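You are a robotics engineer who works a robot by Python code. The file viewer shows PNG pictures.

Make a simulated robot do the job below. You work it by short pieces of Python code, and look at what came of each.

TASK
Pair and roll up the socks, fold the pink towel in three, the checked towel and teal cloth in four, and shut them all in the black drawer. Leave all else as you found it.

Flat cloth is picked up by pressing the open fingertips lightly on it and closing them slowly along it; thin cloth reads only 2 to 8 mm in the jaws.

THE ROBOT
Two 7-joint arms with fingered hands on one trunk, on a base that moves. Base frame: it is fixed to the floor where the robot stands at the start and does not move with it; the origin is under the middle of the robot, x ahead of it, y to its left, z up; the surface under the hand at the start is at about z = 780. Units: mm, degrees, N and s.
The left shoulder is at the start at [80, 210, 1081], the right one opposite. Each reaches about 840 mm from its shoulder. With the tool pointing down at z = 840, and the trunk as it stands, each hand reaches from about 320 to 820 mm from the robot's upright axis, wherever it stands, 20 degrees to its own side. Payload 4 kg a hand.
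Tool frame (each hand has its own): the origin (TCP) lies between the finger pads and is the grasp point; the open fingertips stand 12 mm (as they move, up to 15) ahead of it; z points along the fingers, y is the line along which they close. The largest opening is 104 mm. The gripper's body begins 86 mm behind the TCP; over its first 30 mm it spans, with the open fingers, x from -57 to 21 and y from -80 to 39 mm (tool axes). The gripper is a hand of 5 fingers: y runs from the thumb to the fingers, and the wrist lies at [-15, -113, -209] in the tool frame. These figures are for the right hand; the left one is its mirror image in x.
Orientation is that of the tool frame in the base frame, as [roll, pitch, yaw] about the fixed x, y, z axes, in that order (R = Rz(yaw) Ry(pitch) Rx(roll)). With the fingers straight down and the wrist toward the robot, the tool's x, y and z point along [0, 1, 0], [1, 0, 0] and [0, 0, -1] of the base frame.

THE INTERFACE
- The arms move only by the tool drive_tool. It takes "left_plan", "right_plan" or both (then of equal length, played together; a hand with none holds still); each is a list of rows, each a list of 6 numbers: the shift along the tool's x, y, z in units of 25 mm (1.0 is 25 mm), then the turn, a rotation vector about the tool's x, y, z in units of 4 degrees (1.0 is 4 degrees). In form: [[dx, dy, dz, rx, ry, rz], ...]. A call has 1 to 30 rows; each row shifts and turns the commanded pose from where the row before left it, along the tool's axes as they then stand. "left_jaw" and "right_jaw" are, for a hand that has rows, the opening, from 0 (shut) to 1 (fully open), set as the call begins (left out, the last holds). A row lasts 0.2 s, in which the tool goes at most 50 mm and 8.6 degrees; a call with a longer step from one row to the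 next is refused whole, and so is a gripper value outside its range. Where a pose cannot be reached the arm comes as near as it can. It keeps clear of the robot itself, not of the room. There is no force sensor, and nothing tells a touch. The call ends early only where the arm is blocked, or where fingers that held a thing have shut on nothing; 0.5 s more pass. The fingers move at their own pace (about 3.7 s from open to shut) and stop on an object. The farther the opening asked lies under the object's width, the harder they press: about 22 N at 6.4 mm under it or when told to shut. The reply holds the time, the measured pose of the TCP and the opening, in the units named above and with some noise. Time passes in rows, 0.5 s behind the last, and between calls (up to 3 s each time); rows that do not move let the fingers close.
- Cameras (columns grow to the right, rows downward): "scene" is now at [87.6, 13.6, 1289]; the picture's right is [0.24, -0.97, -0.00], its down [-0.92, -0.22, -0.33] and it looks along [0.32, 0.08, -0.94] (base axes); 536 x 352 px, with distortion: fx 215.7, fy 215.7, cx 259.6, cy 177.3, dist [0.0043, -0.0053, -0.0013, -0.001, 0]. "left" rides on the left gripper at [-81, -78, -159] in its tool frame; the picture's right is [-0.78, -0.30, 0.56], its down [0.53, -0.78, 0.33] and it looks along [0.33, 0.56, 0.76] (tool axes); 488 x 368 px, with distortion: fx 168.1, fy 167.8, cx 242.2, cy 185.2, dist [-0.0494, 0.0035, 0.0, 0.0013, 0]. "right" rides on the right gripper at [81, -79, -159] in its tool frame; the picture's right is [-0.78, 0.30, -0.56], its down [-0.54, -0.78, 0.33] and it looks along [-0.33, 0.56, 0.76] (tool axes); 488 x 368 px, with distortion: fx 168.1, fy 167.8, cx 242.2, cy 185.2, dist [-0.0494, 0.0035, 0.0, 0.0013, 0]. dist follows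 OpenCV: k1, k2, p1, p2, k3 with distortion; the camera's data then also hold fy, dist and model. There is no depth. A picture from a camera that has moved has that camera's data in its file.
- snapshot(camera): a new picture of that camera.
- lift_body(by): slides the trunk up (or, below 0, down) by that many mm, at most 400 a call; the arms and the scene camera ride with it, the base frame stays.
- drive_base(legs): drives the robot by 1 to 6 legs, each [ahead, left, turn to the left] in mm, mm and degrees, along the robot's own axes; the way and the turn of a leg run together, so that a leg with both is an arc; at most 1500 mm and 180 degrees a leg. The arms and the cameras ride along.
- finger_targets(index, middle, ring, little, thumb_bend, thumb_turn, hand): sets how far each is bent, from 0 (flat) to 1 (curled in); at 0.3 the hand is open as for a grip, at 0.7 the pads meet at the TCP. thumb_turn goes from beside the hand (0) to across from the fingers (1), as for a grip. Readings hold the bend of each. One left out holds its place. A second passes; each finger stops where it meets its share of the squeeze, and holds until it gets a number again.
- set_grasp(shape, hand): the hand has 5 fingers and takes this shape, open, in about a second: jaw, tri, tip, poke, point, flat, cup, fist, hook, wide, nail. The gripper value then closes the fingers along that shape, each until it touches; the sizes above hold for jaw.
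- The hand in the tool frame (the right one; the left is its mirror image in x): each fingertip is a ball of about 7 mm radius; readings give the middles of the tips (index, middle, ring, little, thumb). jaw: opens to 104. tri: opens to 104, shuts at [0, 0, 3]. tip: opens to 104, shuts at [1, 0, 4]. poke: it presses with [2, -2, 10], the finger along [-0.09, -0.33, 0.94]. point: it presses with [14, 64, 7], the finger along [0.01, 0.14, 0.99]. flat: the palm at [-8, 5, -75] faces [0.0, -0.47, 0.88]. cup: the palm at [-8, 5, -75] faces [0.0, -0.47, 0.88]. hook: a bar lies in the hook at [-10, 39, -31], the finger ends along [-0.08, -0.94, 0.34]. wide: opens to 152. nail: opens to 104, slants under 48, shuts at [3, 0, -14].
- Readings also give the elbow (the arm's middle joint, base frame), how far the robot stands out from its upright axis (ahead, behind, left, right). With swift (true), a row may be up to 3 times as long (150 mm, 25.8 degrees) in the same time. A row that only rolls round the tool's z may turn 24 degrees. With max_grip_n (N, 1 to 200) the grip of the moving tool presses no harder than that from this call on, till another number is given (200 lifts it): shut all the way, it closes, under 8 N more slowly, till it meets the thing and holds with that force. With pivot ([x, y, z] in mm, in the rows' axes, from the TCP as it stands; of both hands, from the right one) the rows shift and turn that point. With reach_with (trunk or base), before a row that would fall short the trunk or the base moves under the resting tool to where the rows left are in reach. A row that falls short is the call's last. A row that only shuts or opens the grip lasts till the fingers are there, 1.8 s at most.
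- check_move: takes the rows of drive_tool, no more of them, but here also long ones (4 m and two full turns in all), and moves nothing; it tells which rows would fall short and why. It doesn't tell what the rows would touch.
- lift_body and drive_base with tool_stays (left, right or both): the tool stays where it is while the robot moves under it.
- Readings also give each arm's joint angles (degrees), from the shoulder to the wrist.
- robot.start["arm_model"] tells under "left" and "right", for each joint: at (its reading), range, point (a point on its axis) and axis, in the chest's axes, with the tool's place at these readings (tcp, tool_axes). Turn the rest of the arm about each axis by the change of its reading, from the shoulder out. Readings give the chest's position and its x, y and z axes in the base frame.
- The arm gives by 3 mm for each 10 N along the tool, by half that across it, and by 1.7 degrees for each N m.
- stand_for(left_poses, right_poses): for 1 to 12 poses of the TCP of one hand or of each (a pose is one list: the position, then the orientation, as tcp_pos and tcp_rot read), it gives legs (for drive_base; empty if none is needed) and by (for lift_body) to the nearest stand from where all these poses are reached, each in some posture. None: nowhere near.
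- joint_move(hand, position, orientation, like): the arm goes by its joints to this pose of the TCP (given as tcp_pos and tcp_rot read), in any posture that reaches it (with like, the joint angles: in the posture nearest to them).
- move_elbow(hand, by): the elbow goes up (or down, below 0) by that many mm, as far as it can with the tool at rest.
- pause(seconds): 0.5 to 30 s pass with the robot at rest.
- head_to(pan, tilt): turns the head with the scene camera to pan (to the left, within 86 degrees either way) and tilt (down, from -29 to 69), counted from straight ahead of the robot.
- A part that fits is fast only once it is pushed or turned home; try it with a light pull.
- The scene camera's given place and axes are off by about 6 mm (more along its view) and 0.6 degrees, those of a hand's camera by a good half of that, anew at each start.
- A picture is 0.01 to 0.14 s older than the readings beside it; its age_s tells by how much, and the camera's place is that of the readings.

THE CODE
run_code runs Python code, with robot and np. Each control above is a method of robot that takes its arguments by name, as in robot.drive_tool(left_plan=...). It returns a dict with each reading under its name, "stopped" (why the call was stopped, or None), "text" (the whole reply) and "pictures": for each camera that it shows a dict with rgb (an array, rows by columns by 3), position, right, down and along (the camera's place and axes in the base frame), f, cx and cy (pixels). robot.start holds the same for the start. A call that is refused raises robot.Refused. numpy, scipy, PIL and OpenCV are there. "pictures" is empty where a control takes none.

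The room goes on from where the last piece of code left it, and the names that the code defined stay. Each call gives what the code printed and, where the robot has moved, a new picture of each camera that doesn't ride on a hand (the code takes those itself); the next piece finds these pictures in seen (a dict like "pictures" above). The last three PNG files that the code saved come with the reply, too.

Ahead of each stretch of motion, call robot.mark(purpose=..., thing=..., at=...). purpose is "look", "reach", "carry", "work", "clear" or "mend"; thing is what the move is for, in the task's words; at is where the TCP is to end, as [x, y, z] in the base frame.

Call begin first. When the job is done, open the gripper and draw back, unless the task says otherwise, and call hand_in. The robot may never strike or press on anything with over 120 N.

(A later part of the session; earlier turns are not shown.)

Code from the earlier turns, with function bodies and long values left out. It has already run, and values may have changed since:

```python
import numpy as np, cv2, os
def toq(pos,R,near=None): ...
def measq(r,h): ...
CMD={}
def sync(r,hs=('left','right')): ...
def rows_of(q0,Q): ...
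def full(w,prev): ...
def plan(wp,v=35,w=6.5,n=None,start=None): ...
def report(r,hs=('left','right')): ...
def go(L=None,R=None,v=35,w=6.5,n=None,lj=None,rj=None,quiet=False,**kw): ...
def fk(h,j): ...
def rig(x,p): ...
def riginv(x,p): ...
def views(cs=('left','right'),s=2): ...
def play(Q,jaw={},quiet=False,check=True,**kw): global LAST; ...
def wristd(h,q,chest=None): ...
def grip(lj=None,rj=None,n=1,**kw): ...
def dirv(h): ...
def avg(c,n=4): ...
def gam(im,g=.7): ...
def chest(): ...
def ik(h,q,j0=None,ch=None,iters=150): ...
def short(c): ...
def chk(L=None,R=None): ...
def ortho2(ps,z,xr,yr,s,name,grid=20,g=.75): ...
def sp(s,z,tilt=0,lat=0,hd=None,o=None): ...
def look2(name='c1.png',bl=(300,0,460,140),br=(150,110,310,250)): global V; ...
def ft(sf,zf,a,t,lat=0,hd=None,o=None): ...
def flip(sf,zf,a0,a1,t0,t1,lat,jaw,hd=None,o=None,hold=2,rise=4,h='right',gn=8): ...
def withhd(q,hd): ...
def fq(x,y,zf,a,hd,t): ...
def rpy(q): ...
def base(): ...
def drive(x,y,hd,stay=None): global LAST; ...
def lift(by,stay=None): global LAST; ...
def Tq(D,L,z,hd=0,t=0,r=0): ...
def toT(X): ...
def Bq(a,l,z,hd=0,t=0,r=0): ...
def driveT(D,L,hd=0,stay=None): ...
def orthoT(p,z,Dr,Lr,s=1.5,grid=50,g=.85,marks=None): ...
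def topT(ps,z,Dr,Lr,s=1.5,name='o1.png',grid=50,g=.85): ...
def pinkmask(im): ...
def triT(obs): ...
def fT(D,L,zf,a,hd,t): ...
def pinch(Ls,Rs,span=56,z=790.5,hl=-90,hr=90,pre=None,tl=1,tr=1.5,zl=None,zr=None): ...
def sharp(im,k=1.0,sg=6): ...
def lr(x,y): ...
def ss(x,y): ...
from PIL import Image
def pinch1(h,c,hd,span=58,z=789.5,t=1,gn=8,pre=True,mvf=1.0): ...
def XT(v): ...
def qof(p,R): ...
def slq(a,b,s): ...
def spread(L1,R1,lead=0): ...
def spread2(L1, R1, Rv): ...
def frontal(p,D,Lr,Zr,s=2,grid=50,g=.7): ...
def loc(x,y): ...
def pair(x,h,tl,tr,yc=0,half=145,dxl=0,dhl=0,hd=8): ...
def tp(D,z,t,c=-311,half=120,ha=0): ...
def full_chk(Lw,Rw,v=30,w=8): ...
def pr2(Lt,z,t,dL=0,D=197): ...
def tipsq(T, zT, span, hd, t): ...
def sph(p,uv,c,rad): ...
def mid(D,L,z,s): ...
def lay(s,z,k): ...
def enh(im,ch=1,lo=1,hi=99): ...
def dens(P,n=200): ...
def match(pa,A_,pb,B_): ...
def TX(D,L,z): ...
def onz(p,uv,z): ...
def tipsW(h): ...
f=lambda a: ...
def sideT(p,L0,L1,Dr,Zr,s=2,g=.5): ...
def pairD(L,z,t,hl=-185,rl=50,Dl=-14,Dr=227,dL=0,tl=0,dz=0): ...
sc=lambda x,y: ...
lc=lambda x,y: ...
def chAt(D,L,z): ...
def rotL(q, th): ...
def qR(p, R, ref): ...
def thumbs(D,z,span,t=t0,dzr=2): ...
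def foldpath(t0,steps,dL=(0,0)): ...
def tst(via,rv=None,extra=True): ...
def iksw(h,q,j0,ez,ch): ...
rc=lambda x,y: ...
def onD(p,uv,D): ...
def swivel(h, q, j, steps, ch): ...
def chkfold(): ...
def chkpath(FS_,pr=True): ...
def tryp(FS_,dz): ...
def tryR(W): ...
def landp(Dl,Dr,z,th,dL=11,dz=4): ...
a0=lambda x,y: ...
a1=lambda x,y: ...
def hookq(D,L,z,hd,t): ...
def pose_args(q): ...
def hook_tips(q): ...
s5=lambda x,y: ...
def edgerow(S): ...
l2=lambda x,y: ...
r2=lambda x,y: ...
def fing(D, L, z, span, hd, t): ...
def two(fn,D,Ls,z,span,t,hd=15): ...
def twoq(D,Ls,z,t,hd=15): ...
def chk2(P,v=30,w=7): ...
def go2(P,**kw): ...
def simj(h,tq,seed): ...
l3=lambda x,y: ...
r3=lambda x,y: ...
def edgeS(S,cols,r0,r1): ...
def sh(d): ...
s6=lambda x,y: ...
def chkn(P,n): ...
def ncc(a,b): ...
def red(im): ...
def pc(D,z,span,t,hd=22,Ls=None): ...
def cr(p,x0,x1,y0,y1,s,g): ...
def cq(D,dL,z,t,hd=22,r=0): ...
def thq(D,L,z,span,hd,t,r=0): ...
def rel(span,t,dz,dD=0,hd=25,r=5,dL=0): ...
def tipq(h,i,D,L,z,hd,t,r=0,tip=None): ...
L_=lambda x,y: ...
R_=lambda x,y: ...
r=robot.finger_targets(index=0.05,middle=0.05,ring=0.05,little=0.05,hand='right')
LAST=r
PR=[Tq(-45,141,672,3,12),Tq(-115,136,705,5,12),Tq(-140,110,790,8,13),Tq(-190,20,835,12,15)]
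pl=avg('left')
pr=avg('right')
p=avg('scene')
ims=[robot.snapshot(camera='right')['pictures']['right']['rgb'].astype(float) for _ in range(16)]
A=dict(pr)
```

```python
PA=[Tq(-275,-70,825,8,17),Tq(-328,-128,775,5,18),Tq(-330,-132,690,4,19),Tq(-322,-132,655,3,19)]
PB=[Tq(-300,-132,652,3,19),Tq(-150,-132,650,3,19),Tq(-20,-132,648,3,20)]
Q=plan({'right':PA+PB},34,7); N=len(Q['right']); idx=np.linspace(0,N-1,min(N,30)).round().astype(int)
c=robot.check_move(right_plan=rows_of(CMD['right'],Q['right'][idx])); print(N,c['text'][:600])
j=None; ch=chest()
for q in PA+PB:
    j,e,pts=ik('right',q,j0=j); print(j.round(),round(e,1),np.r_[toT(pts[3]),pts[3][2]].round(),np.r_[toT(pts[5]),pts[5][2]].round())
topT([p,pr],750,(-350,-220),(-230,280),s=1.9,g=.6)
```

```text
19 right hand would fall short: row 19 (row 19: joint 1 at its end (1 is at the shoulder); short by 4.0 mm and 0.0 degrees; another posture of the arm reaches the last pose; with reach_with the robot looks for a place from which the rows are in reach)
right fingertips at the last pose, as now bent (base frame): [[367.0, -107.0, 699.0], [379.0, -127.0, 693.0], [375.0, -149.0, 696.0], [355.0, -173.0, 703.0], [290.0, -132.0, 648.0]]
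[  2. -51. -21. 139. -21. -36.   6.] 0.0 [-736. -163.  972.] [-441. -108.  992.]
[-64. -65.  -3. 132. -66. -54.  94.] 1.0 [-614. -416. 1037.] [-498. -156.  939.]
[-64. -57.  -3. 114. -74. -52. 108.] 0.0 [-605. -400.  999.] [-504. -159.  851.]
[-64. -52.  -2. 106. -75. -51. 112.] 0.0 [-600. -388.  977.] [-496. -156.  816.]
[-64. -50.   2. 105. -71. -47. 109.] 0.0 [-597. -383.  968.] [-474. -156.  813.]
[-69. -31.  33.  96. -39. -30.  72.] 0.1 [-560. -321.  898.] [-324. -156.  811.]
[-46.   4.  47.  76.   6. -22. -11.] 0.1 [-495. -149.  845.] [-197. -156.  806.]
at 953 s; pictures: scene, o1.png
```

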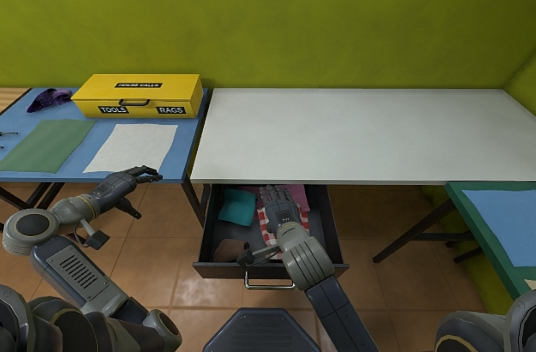

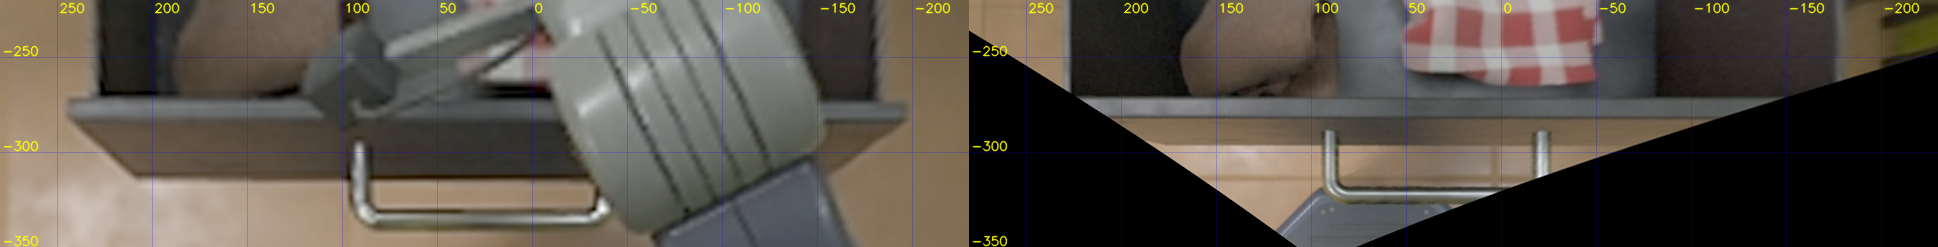

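```python
def trial(L,hd,t0,t1,hd1=None,z=652):
    hd1=hd if hd1 is None else hd1
    PA=[Tq(-275,(L+20)/2-15,825,(12+hd)/2,(15+t0)/2),Tq(-338,L+4,775,hd,t0),Tq(-340,L,690,hd,t0),Tq(-332,L,z+3,hd,t0)]
    PB=[Tq(-312,L,z,hd,t0),Tq(-150,L,z,(hd+hd1)/2,(t0+t1)/2),Tq(-10,L,z-3,hd1,t1)]
    Q=plan({'right':PA+PB},24,7); N=len(Q['right']); idx=np.linspace(0,N-1,min(N,30)).round().astype(int)
    c=robot.check_move(right_plan=rows_of(CMD['right'],Q['right'][idx])); print((L,hd,t0,t1,hd1),N,c['text'].split('\n')[0][:150]); return PA,PB
for a in [(-120,0,5,20),(-120,-8,8,20,0),(-120,0,12,20),(-140,10,8,20,5),(-155,20,10,20,8),(-115,0,0,20),(-120,5,5,25,5)]: trial(*a)
```

```text
(-120, 0, 5, 20, 0) 28 every row is in reach
(-120, -8, 8, 20, 0) 28 every row is in reach
(-120, 0, 12, 20, 0) 28 every row is in reach
(-140, 10, 8, 20, 5) 29 every row is in reach
(-155, 20, 10, 20, 8) 29 every row is in reach
(-115, 0, 0, 20, 0) 28 every row is in reach
(-120, 5, 5, 25, 5) 28 every row is in reach
at 953 s; pictures: scene
```

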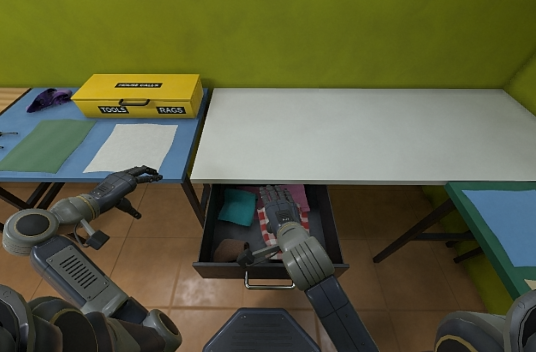

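```python
PA,PB=trial(-120,0,8,20)
robot.mark(purpose='reach',thing='black drawer',at=PA[-1][:3].tolist())
r=robot.set_grasp(shape='fist',hand='right'); LAST=r
go(R=PA,v=[26,24,24,14],w=6,max_grip_n=200)
print(LAST['right_fingertips'],LAST['right_bend'],LAST['right_joint angles'])
print([np.r_[toT(x),x[2]].round(1).tolist() for x in tipsW('right')])
V=views(); p=avg('scene'); Image.fromarray(cr(p,180,400,170,352,5,.7)).save('c.png')
```

```text
(-120, 0, 8, 20, 0) 28 every row is in reach
right t 958.3 q [-21.7, -162.0, 654.9, 7.5, 7.8, -0.3] err [-0.2, 0.3, -0.1, 0.0, -0.2, -0.3] w 0.0 elb [-421.0, -260.0, 981.0]
[[5.6, -6.2, -57.7], [-10.2, -7.2, -57.8], [-24.3, -10.3, -63.0], [-37.1, -10.0, -66.8], [20.5, 18.0, -19.1]] [1.0, 1.0, 1.0, 1.0, 0.85, 0.85] [0.5, -53.1, -7.2, 112.4, -26.2, -16.0, 23.7]
[[-346.1, -113.8, 711.2], [-347.1, -129.6, 711.2], [-350.9, -143.6, 716.0], [-351.1, -156.4, 719.9], [-316.9, -99.1, 676.2]]
at 958 s; pictures: scene, hands.png, c.png
```

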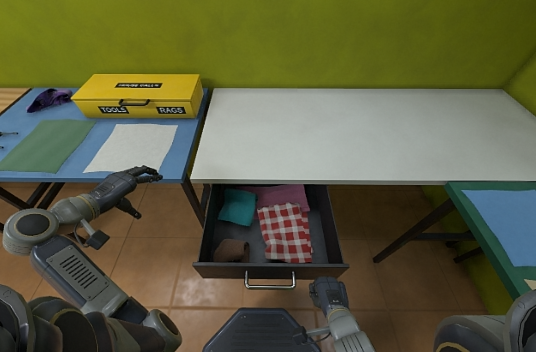

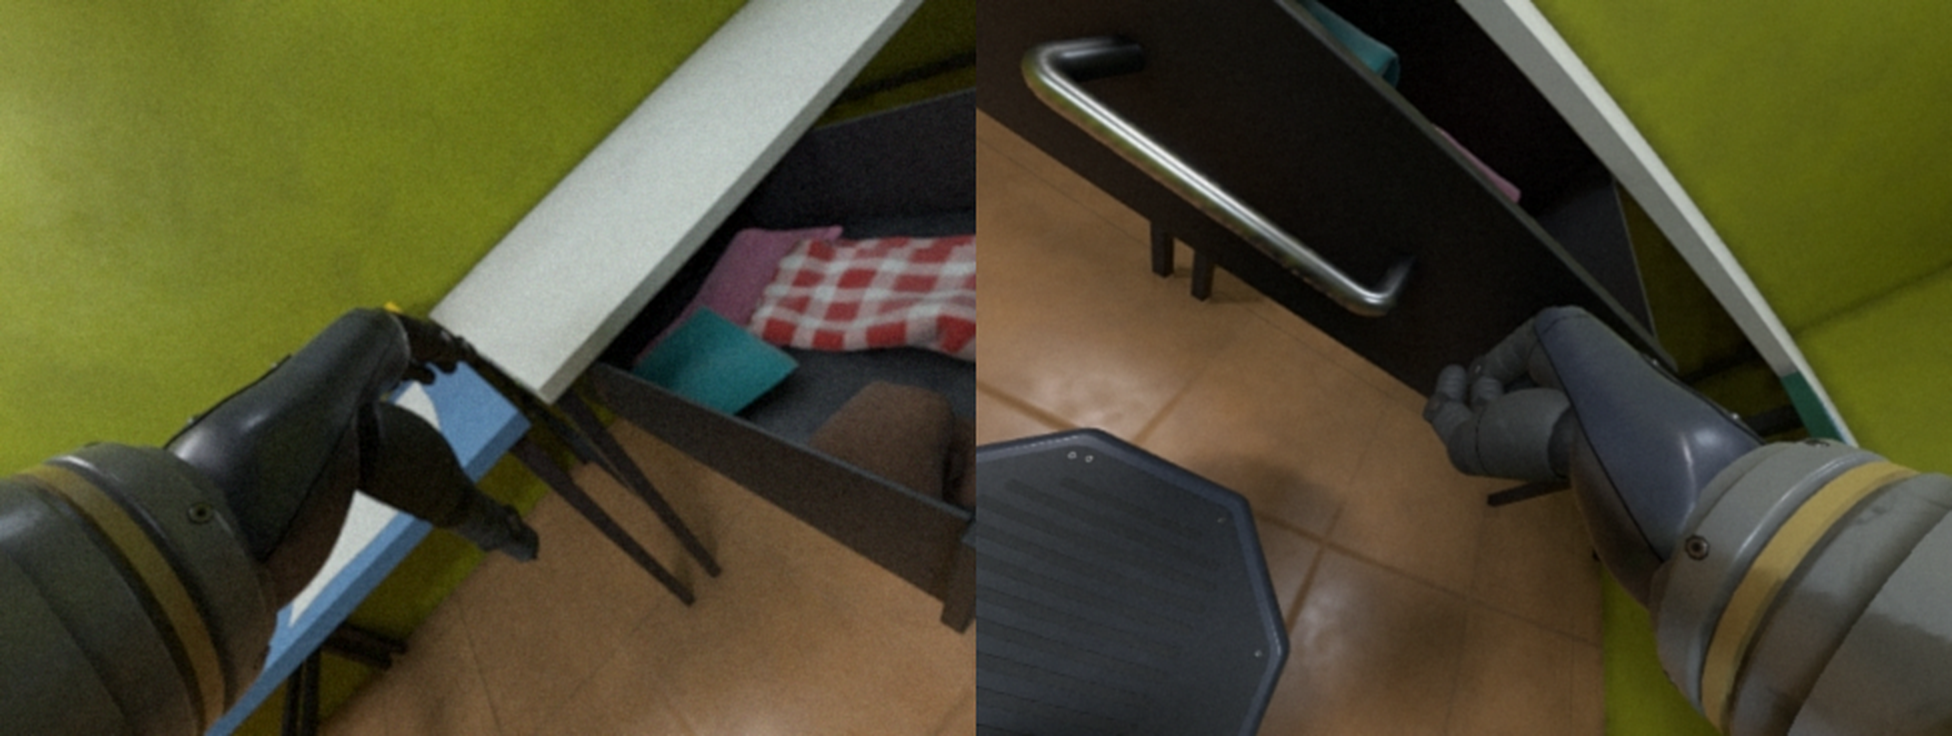

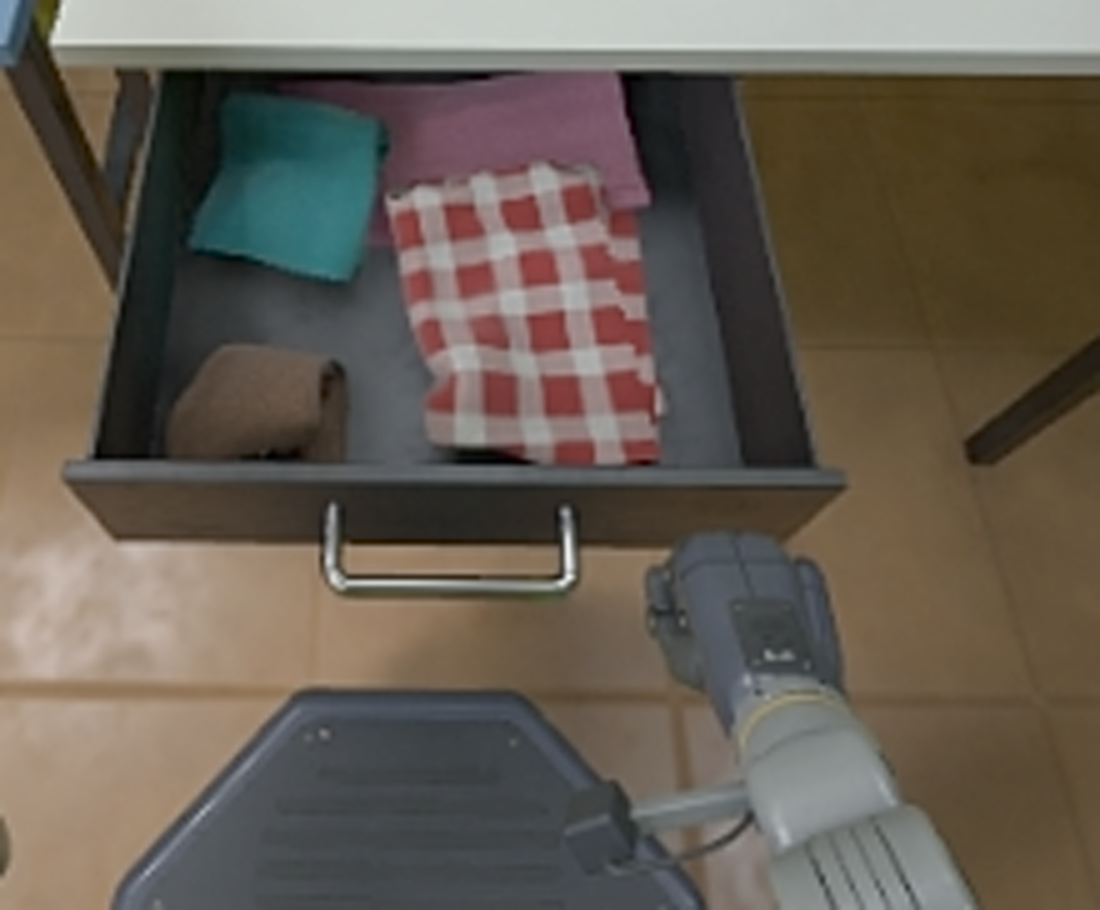

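```python
robot.mark(purpose='work',thing='black drawer',at=Tq(-24,-120,640,0,12)[:3].tolist())
go(R=[Tq(-316,-120,643,0,8),Tq(-295,-120,641,0,8),Tq(-95,-120,640,0,12),Tq(-66,-120,640,0,12)],v=[9,6,14,8])
print(LAST['right_joint angles'])
pl=avg('left'); pr=avg('right'); p=avg('scene')
V=views(); topT([p,pr],750,(-120,60),(-230,280),s=1.9,g=.6)
```

```text
right t 963.6 q [238.2, -128.1, 639.4, 7.4, 12.8, -0.4] err [-4.0, -0.5, -0.6, -0.1, 0.8, -0.4] w 0.0 elb [-206.0, -236.0, 847.0]
[-7.3, -3.0, 0.3, 83.8, -10.8, -31.7, 13.6]
at 964 s; pictures: scene, hands.png, o1.png
```

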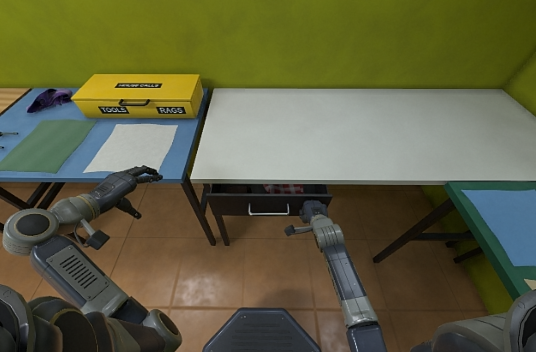

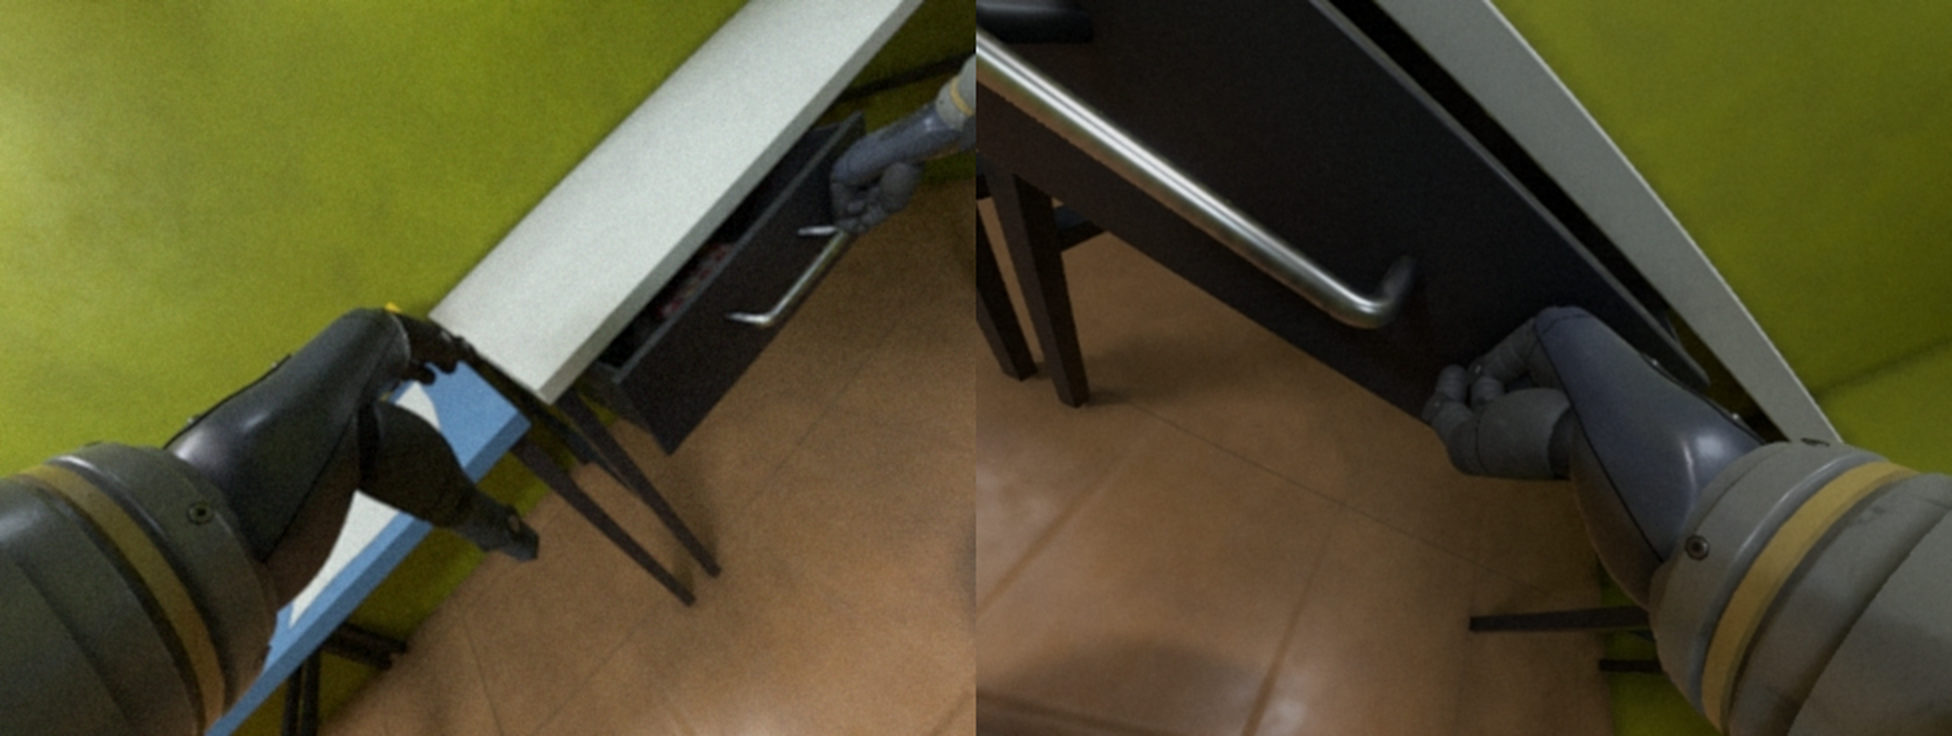

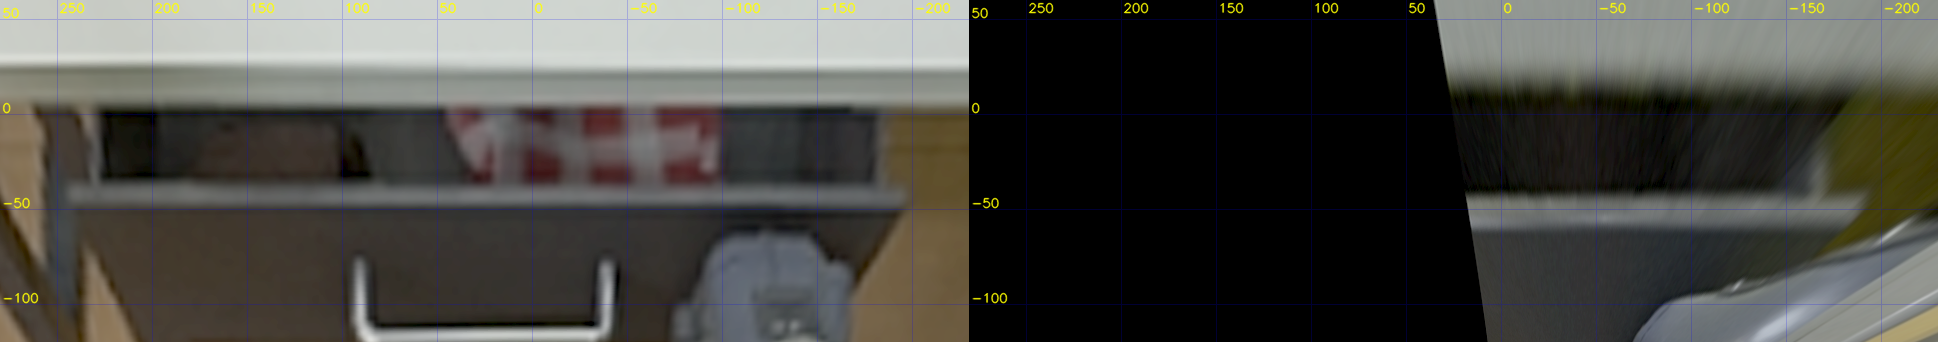

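```python
def mD(): return toT(measq(LAST,'right')[:3])[0]
go(R=[Tq(-21,-120,640,0,12)],v=6,quiet=True); print(-21,round(mD(),1))
for Dc in (-17,-13.5,-10,-6.5,-3):
    go(R=[Tq(Dc,-120,640,0,12)],n=1,quiet=True); m=mD(); print(Dc,round(m,1),round(Dc-m,1),measq(LAST,'right')[4].round(1))
    if Dc-m>6.3: break
pl=avg('left'); pr=avg('right'); p=avg('scene')
V=views(); topT([p,pr],750,(-120,60),(-230,280),s=1.9,g=.6)
```

```text
-21 -24.5
-17 -21.1 4.1 12.5
-13.5 -20.2 6.7 12.9
at 967 s; pictures: scene, hands.png, o1.png
```

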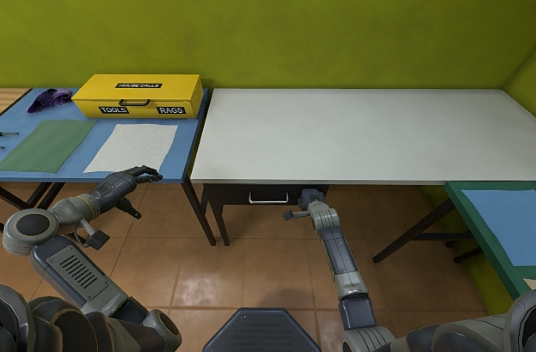

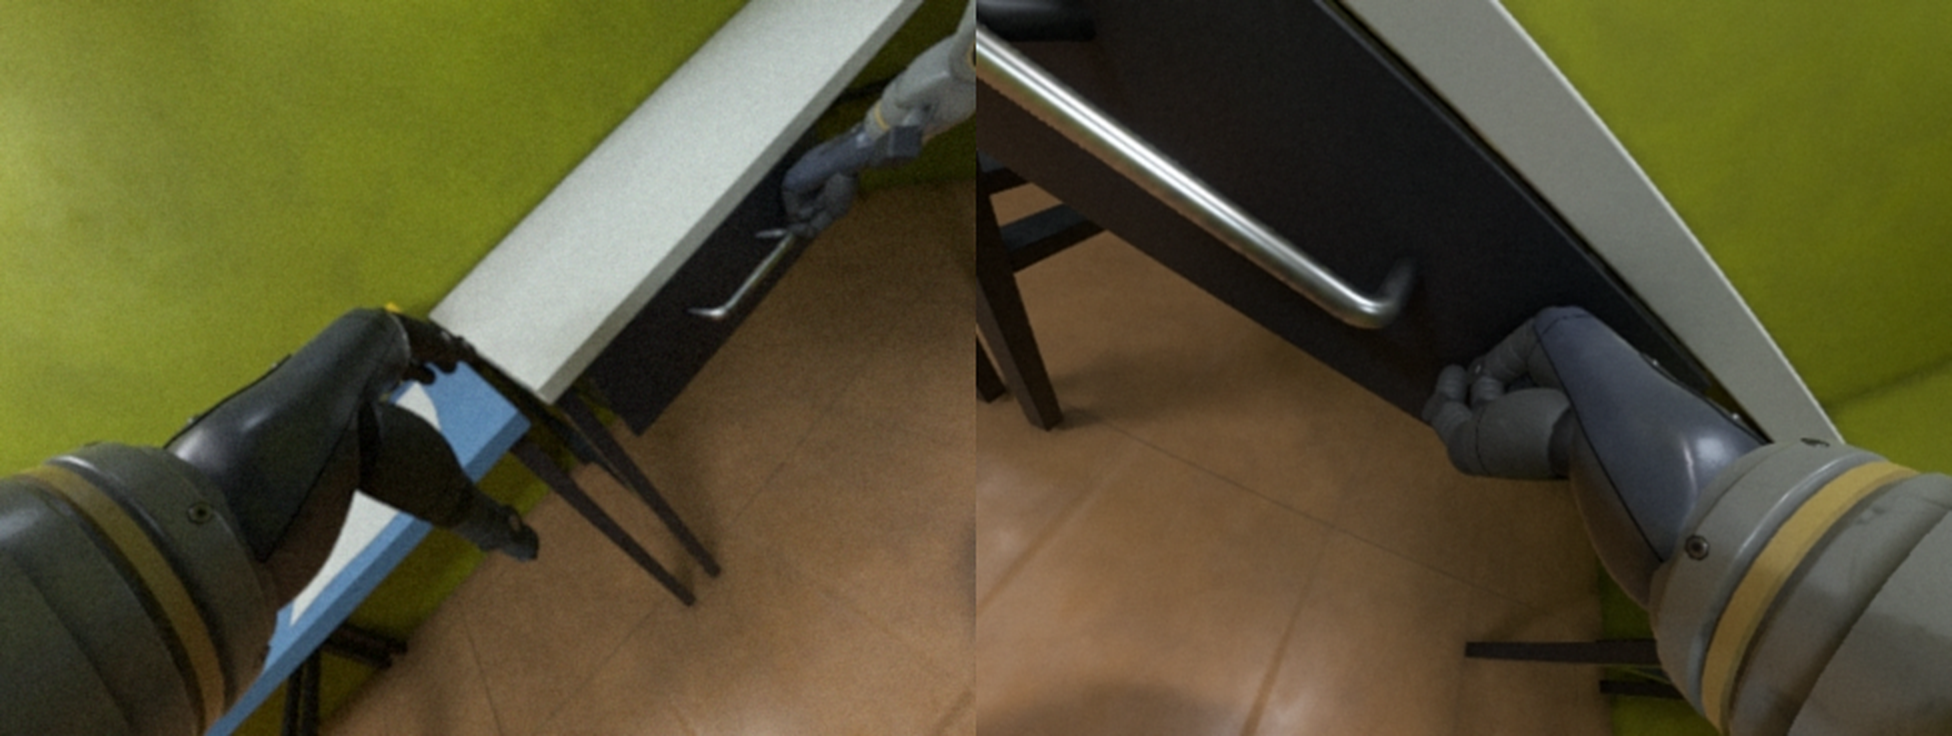

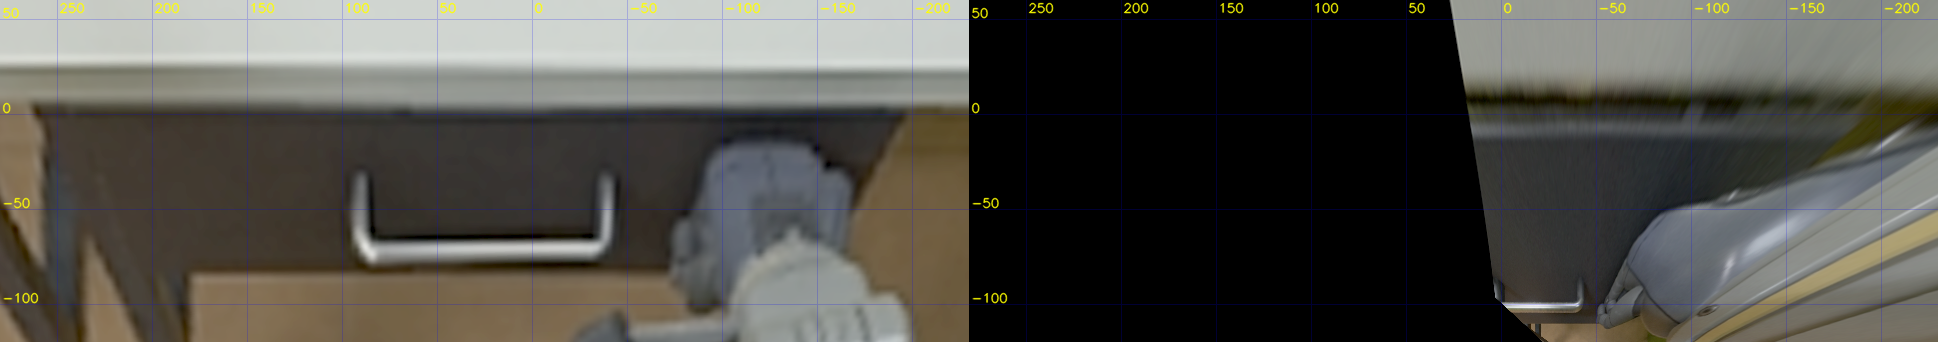

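```python
PR=[Tq(-60,-122,642,0,12),Tq(-140,-150,700,5,16),Tq(-165,-215,850,14,22)]
robot.mark(purpose='clear',thing='black drawer',at=PR[-1][:3].tolist())
go(R=PR,v=[14,26,32],w=6)
r=robot.set_grasp(shape='jaw',hand='right'); LAST=r; print(r['right_width'],r['left_width'])
pl=avg('left'); pr=avg('right'); p=avg('scene')
V=views(); topT([p,pr],695,(-120,60),(-230,280),s=1.9,g=.6)
st=robot.start['pictures']['scene']['rgb']
Image.fromarray(np.vstack([cv2.resize(gam(st,.85),None,fx=1.9,fy=1.9,interpolation=cv2.INTER_CUBIC),cv2.resize(gam(p['rgb'],.85),None,fx=1.9,fy=1.9,interpolation=cv2.INTER_CUBIC)])).save('c.png')
```

```text
right t 970.3 q [156.3, -233.0, 849.8, 21.7, 21.7, -0.2] err [-0.2, 1.7, -0.2, 0.2, -0.3, -0.2] w 0.0 elb [-270.0, -258.0, 864.0]
97.0 102.6
at 971 s; pictures: scene, hands.png, o1.png, c.png
```

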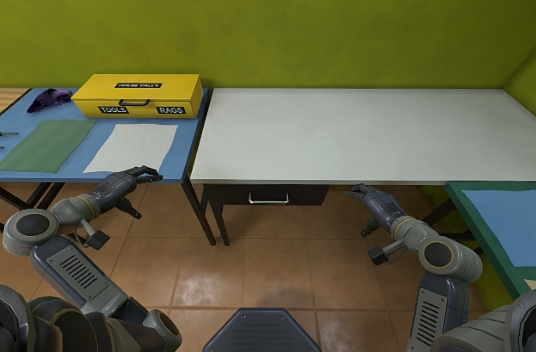

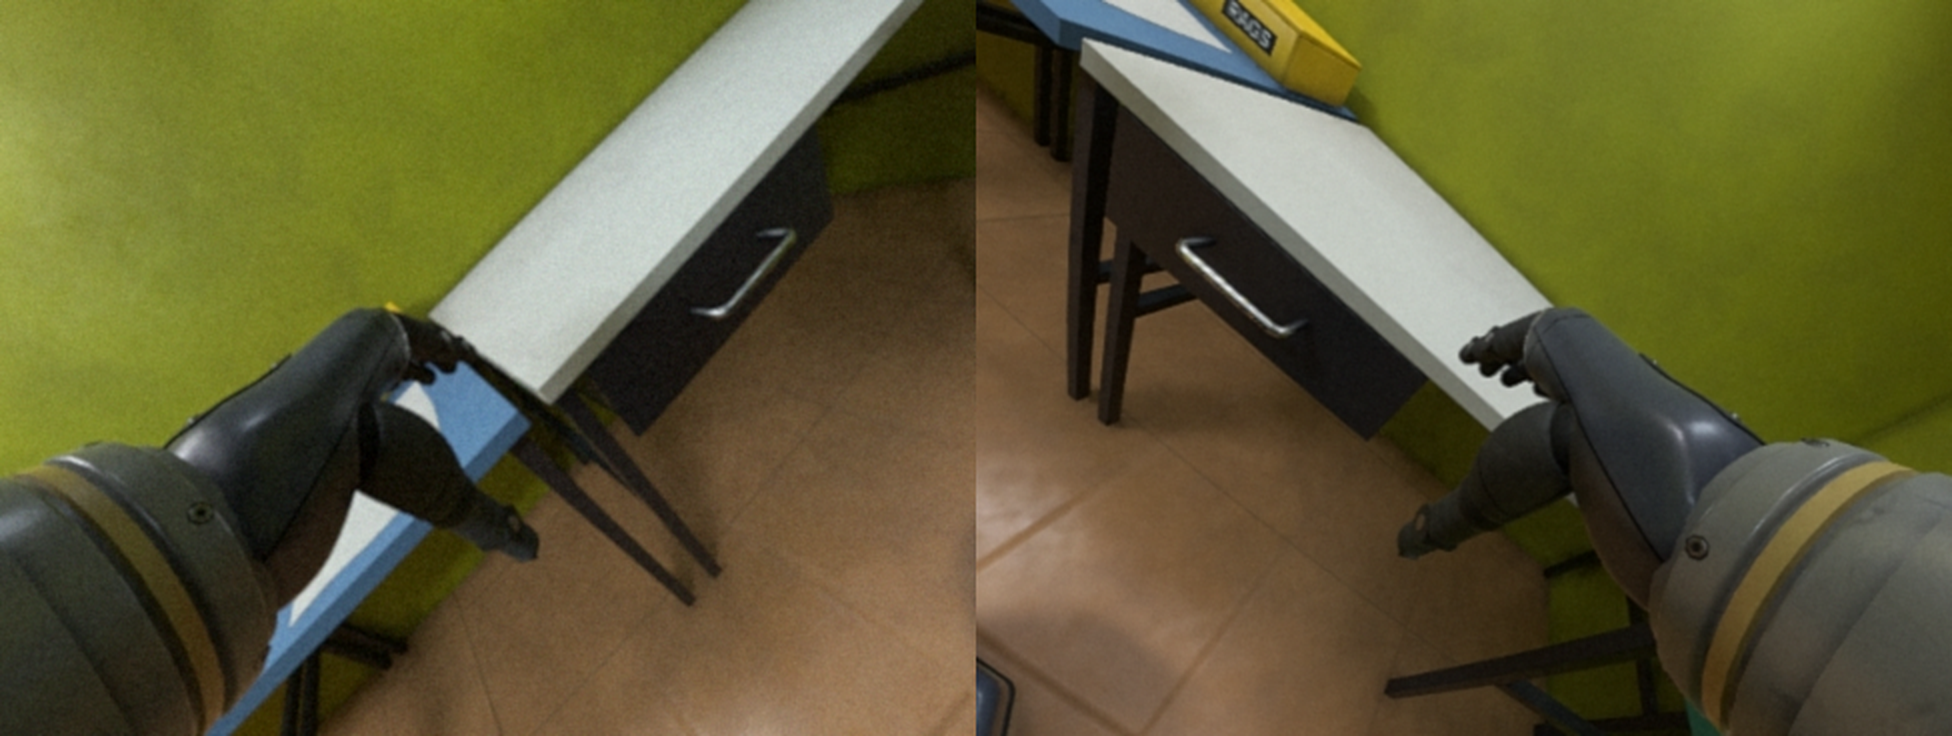

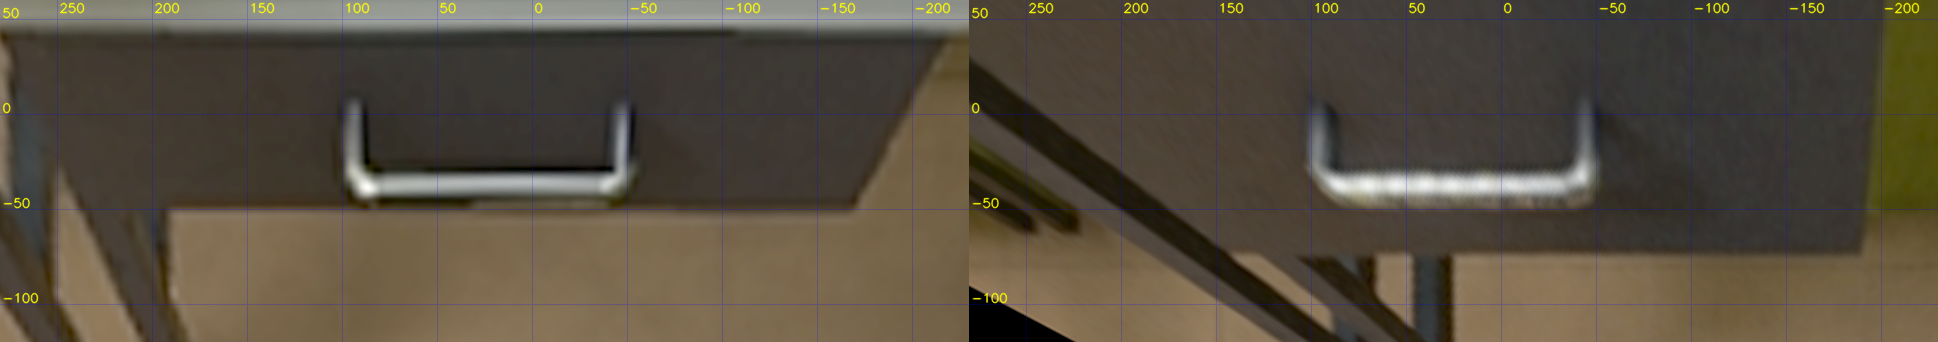

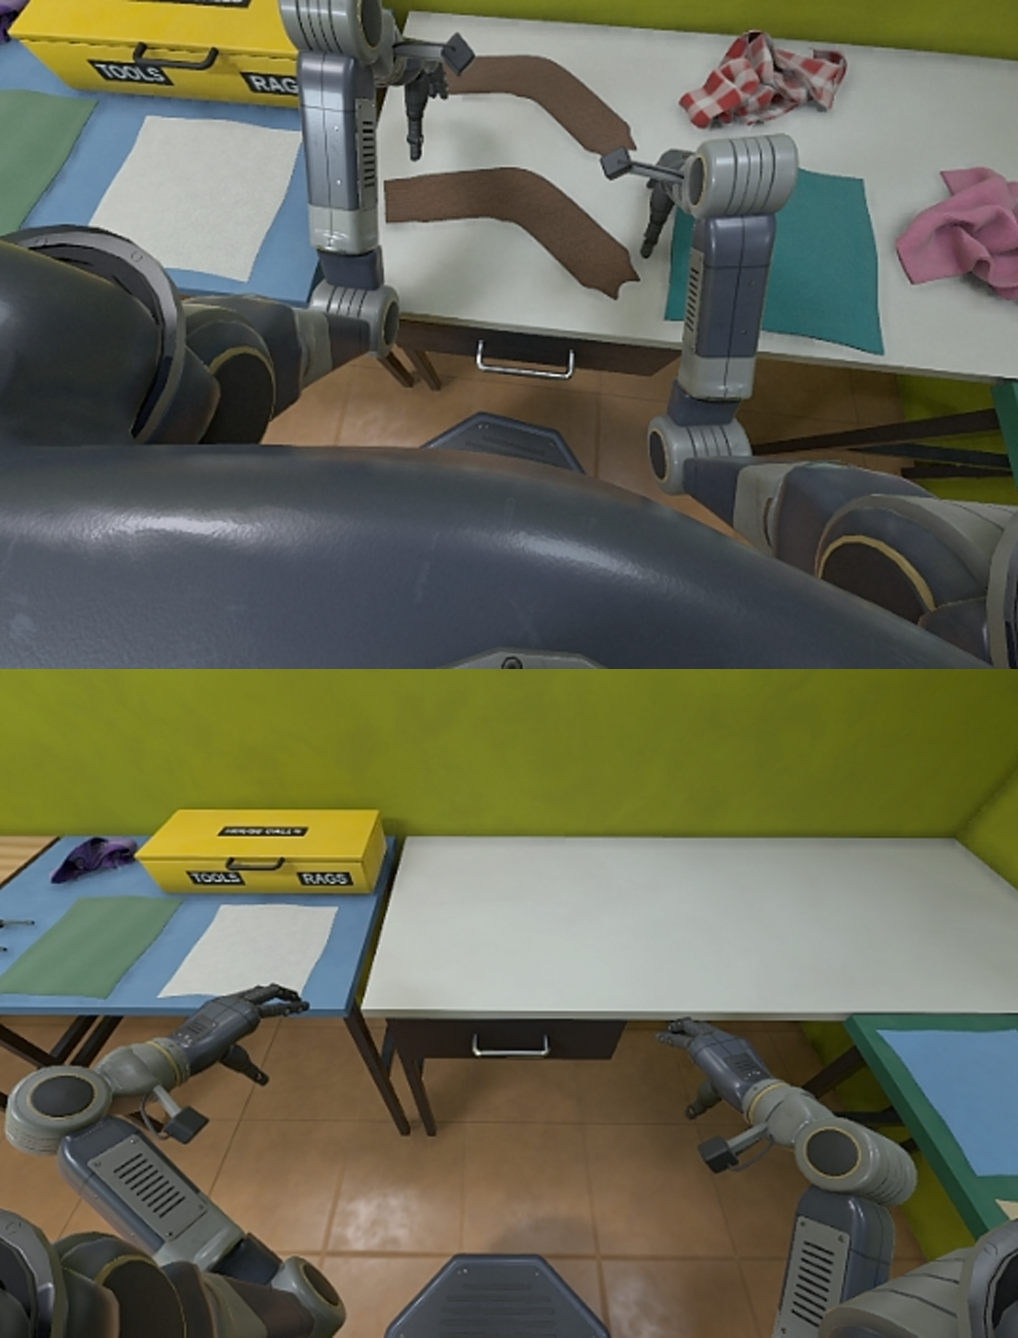

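Request:
hand_in()

```text
Handed in.
```

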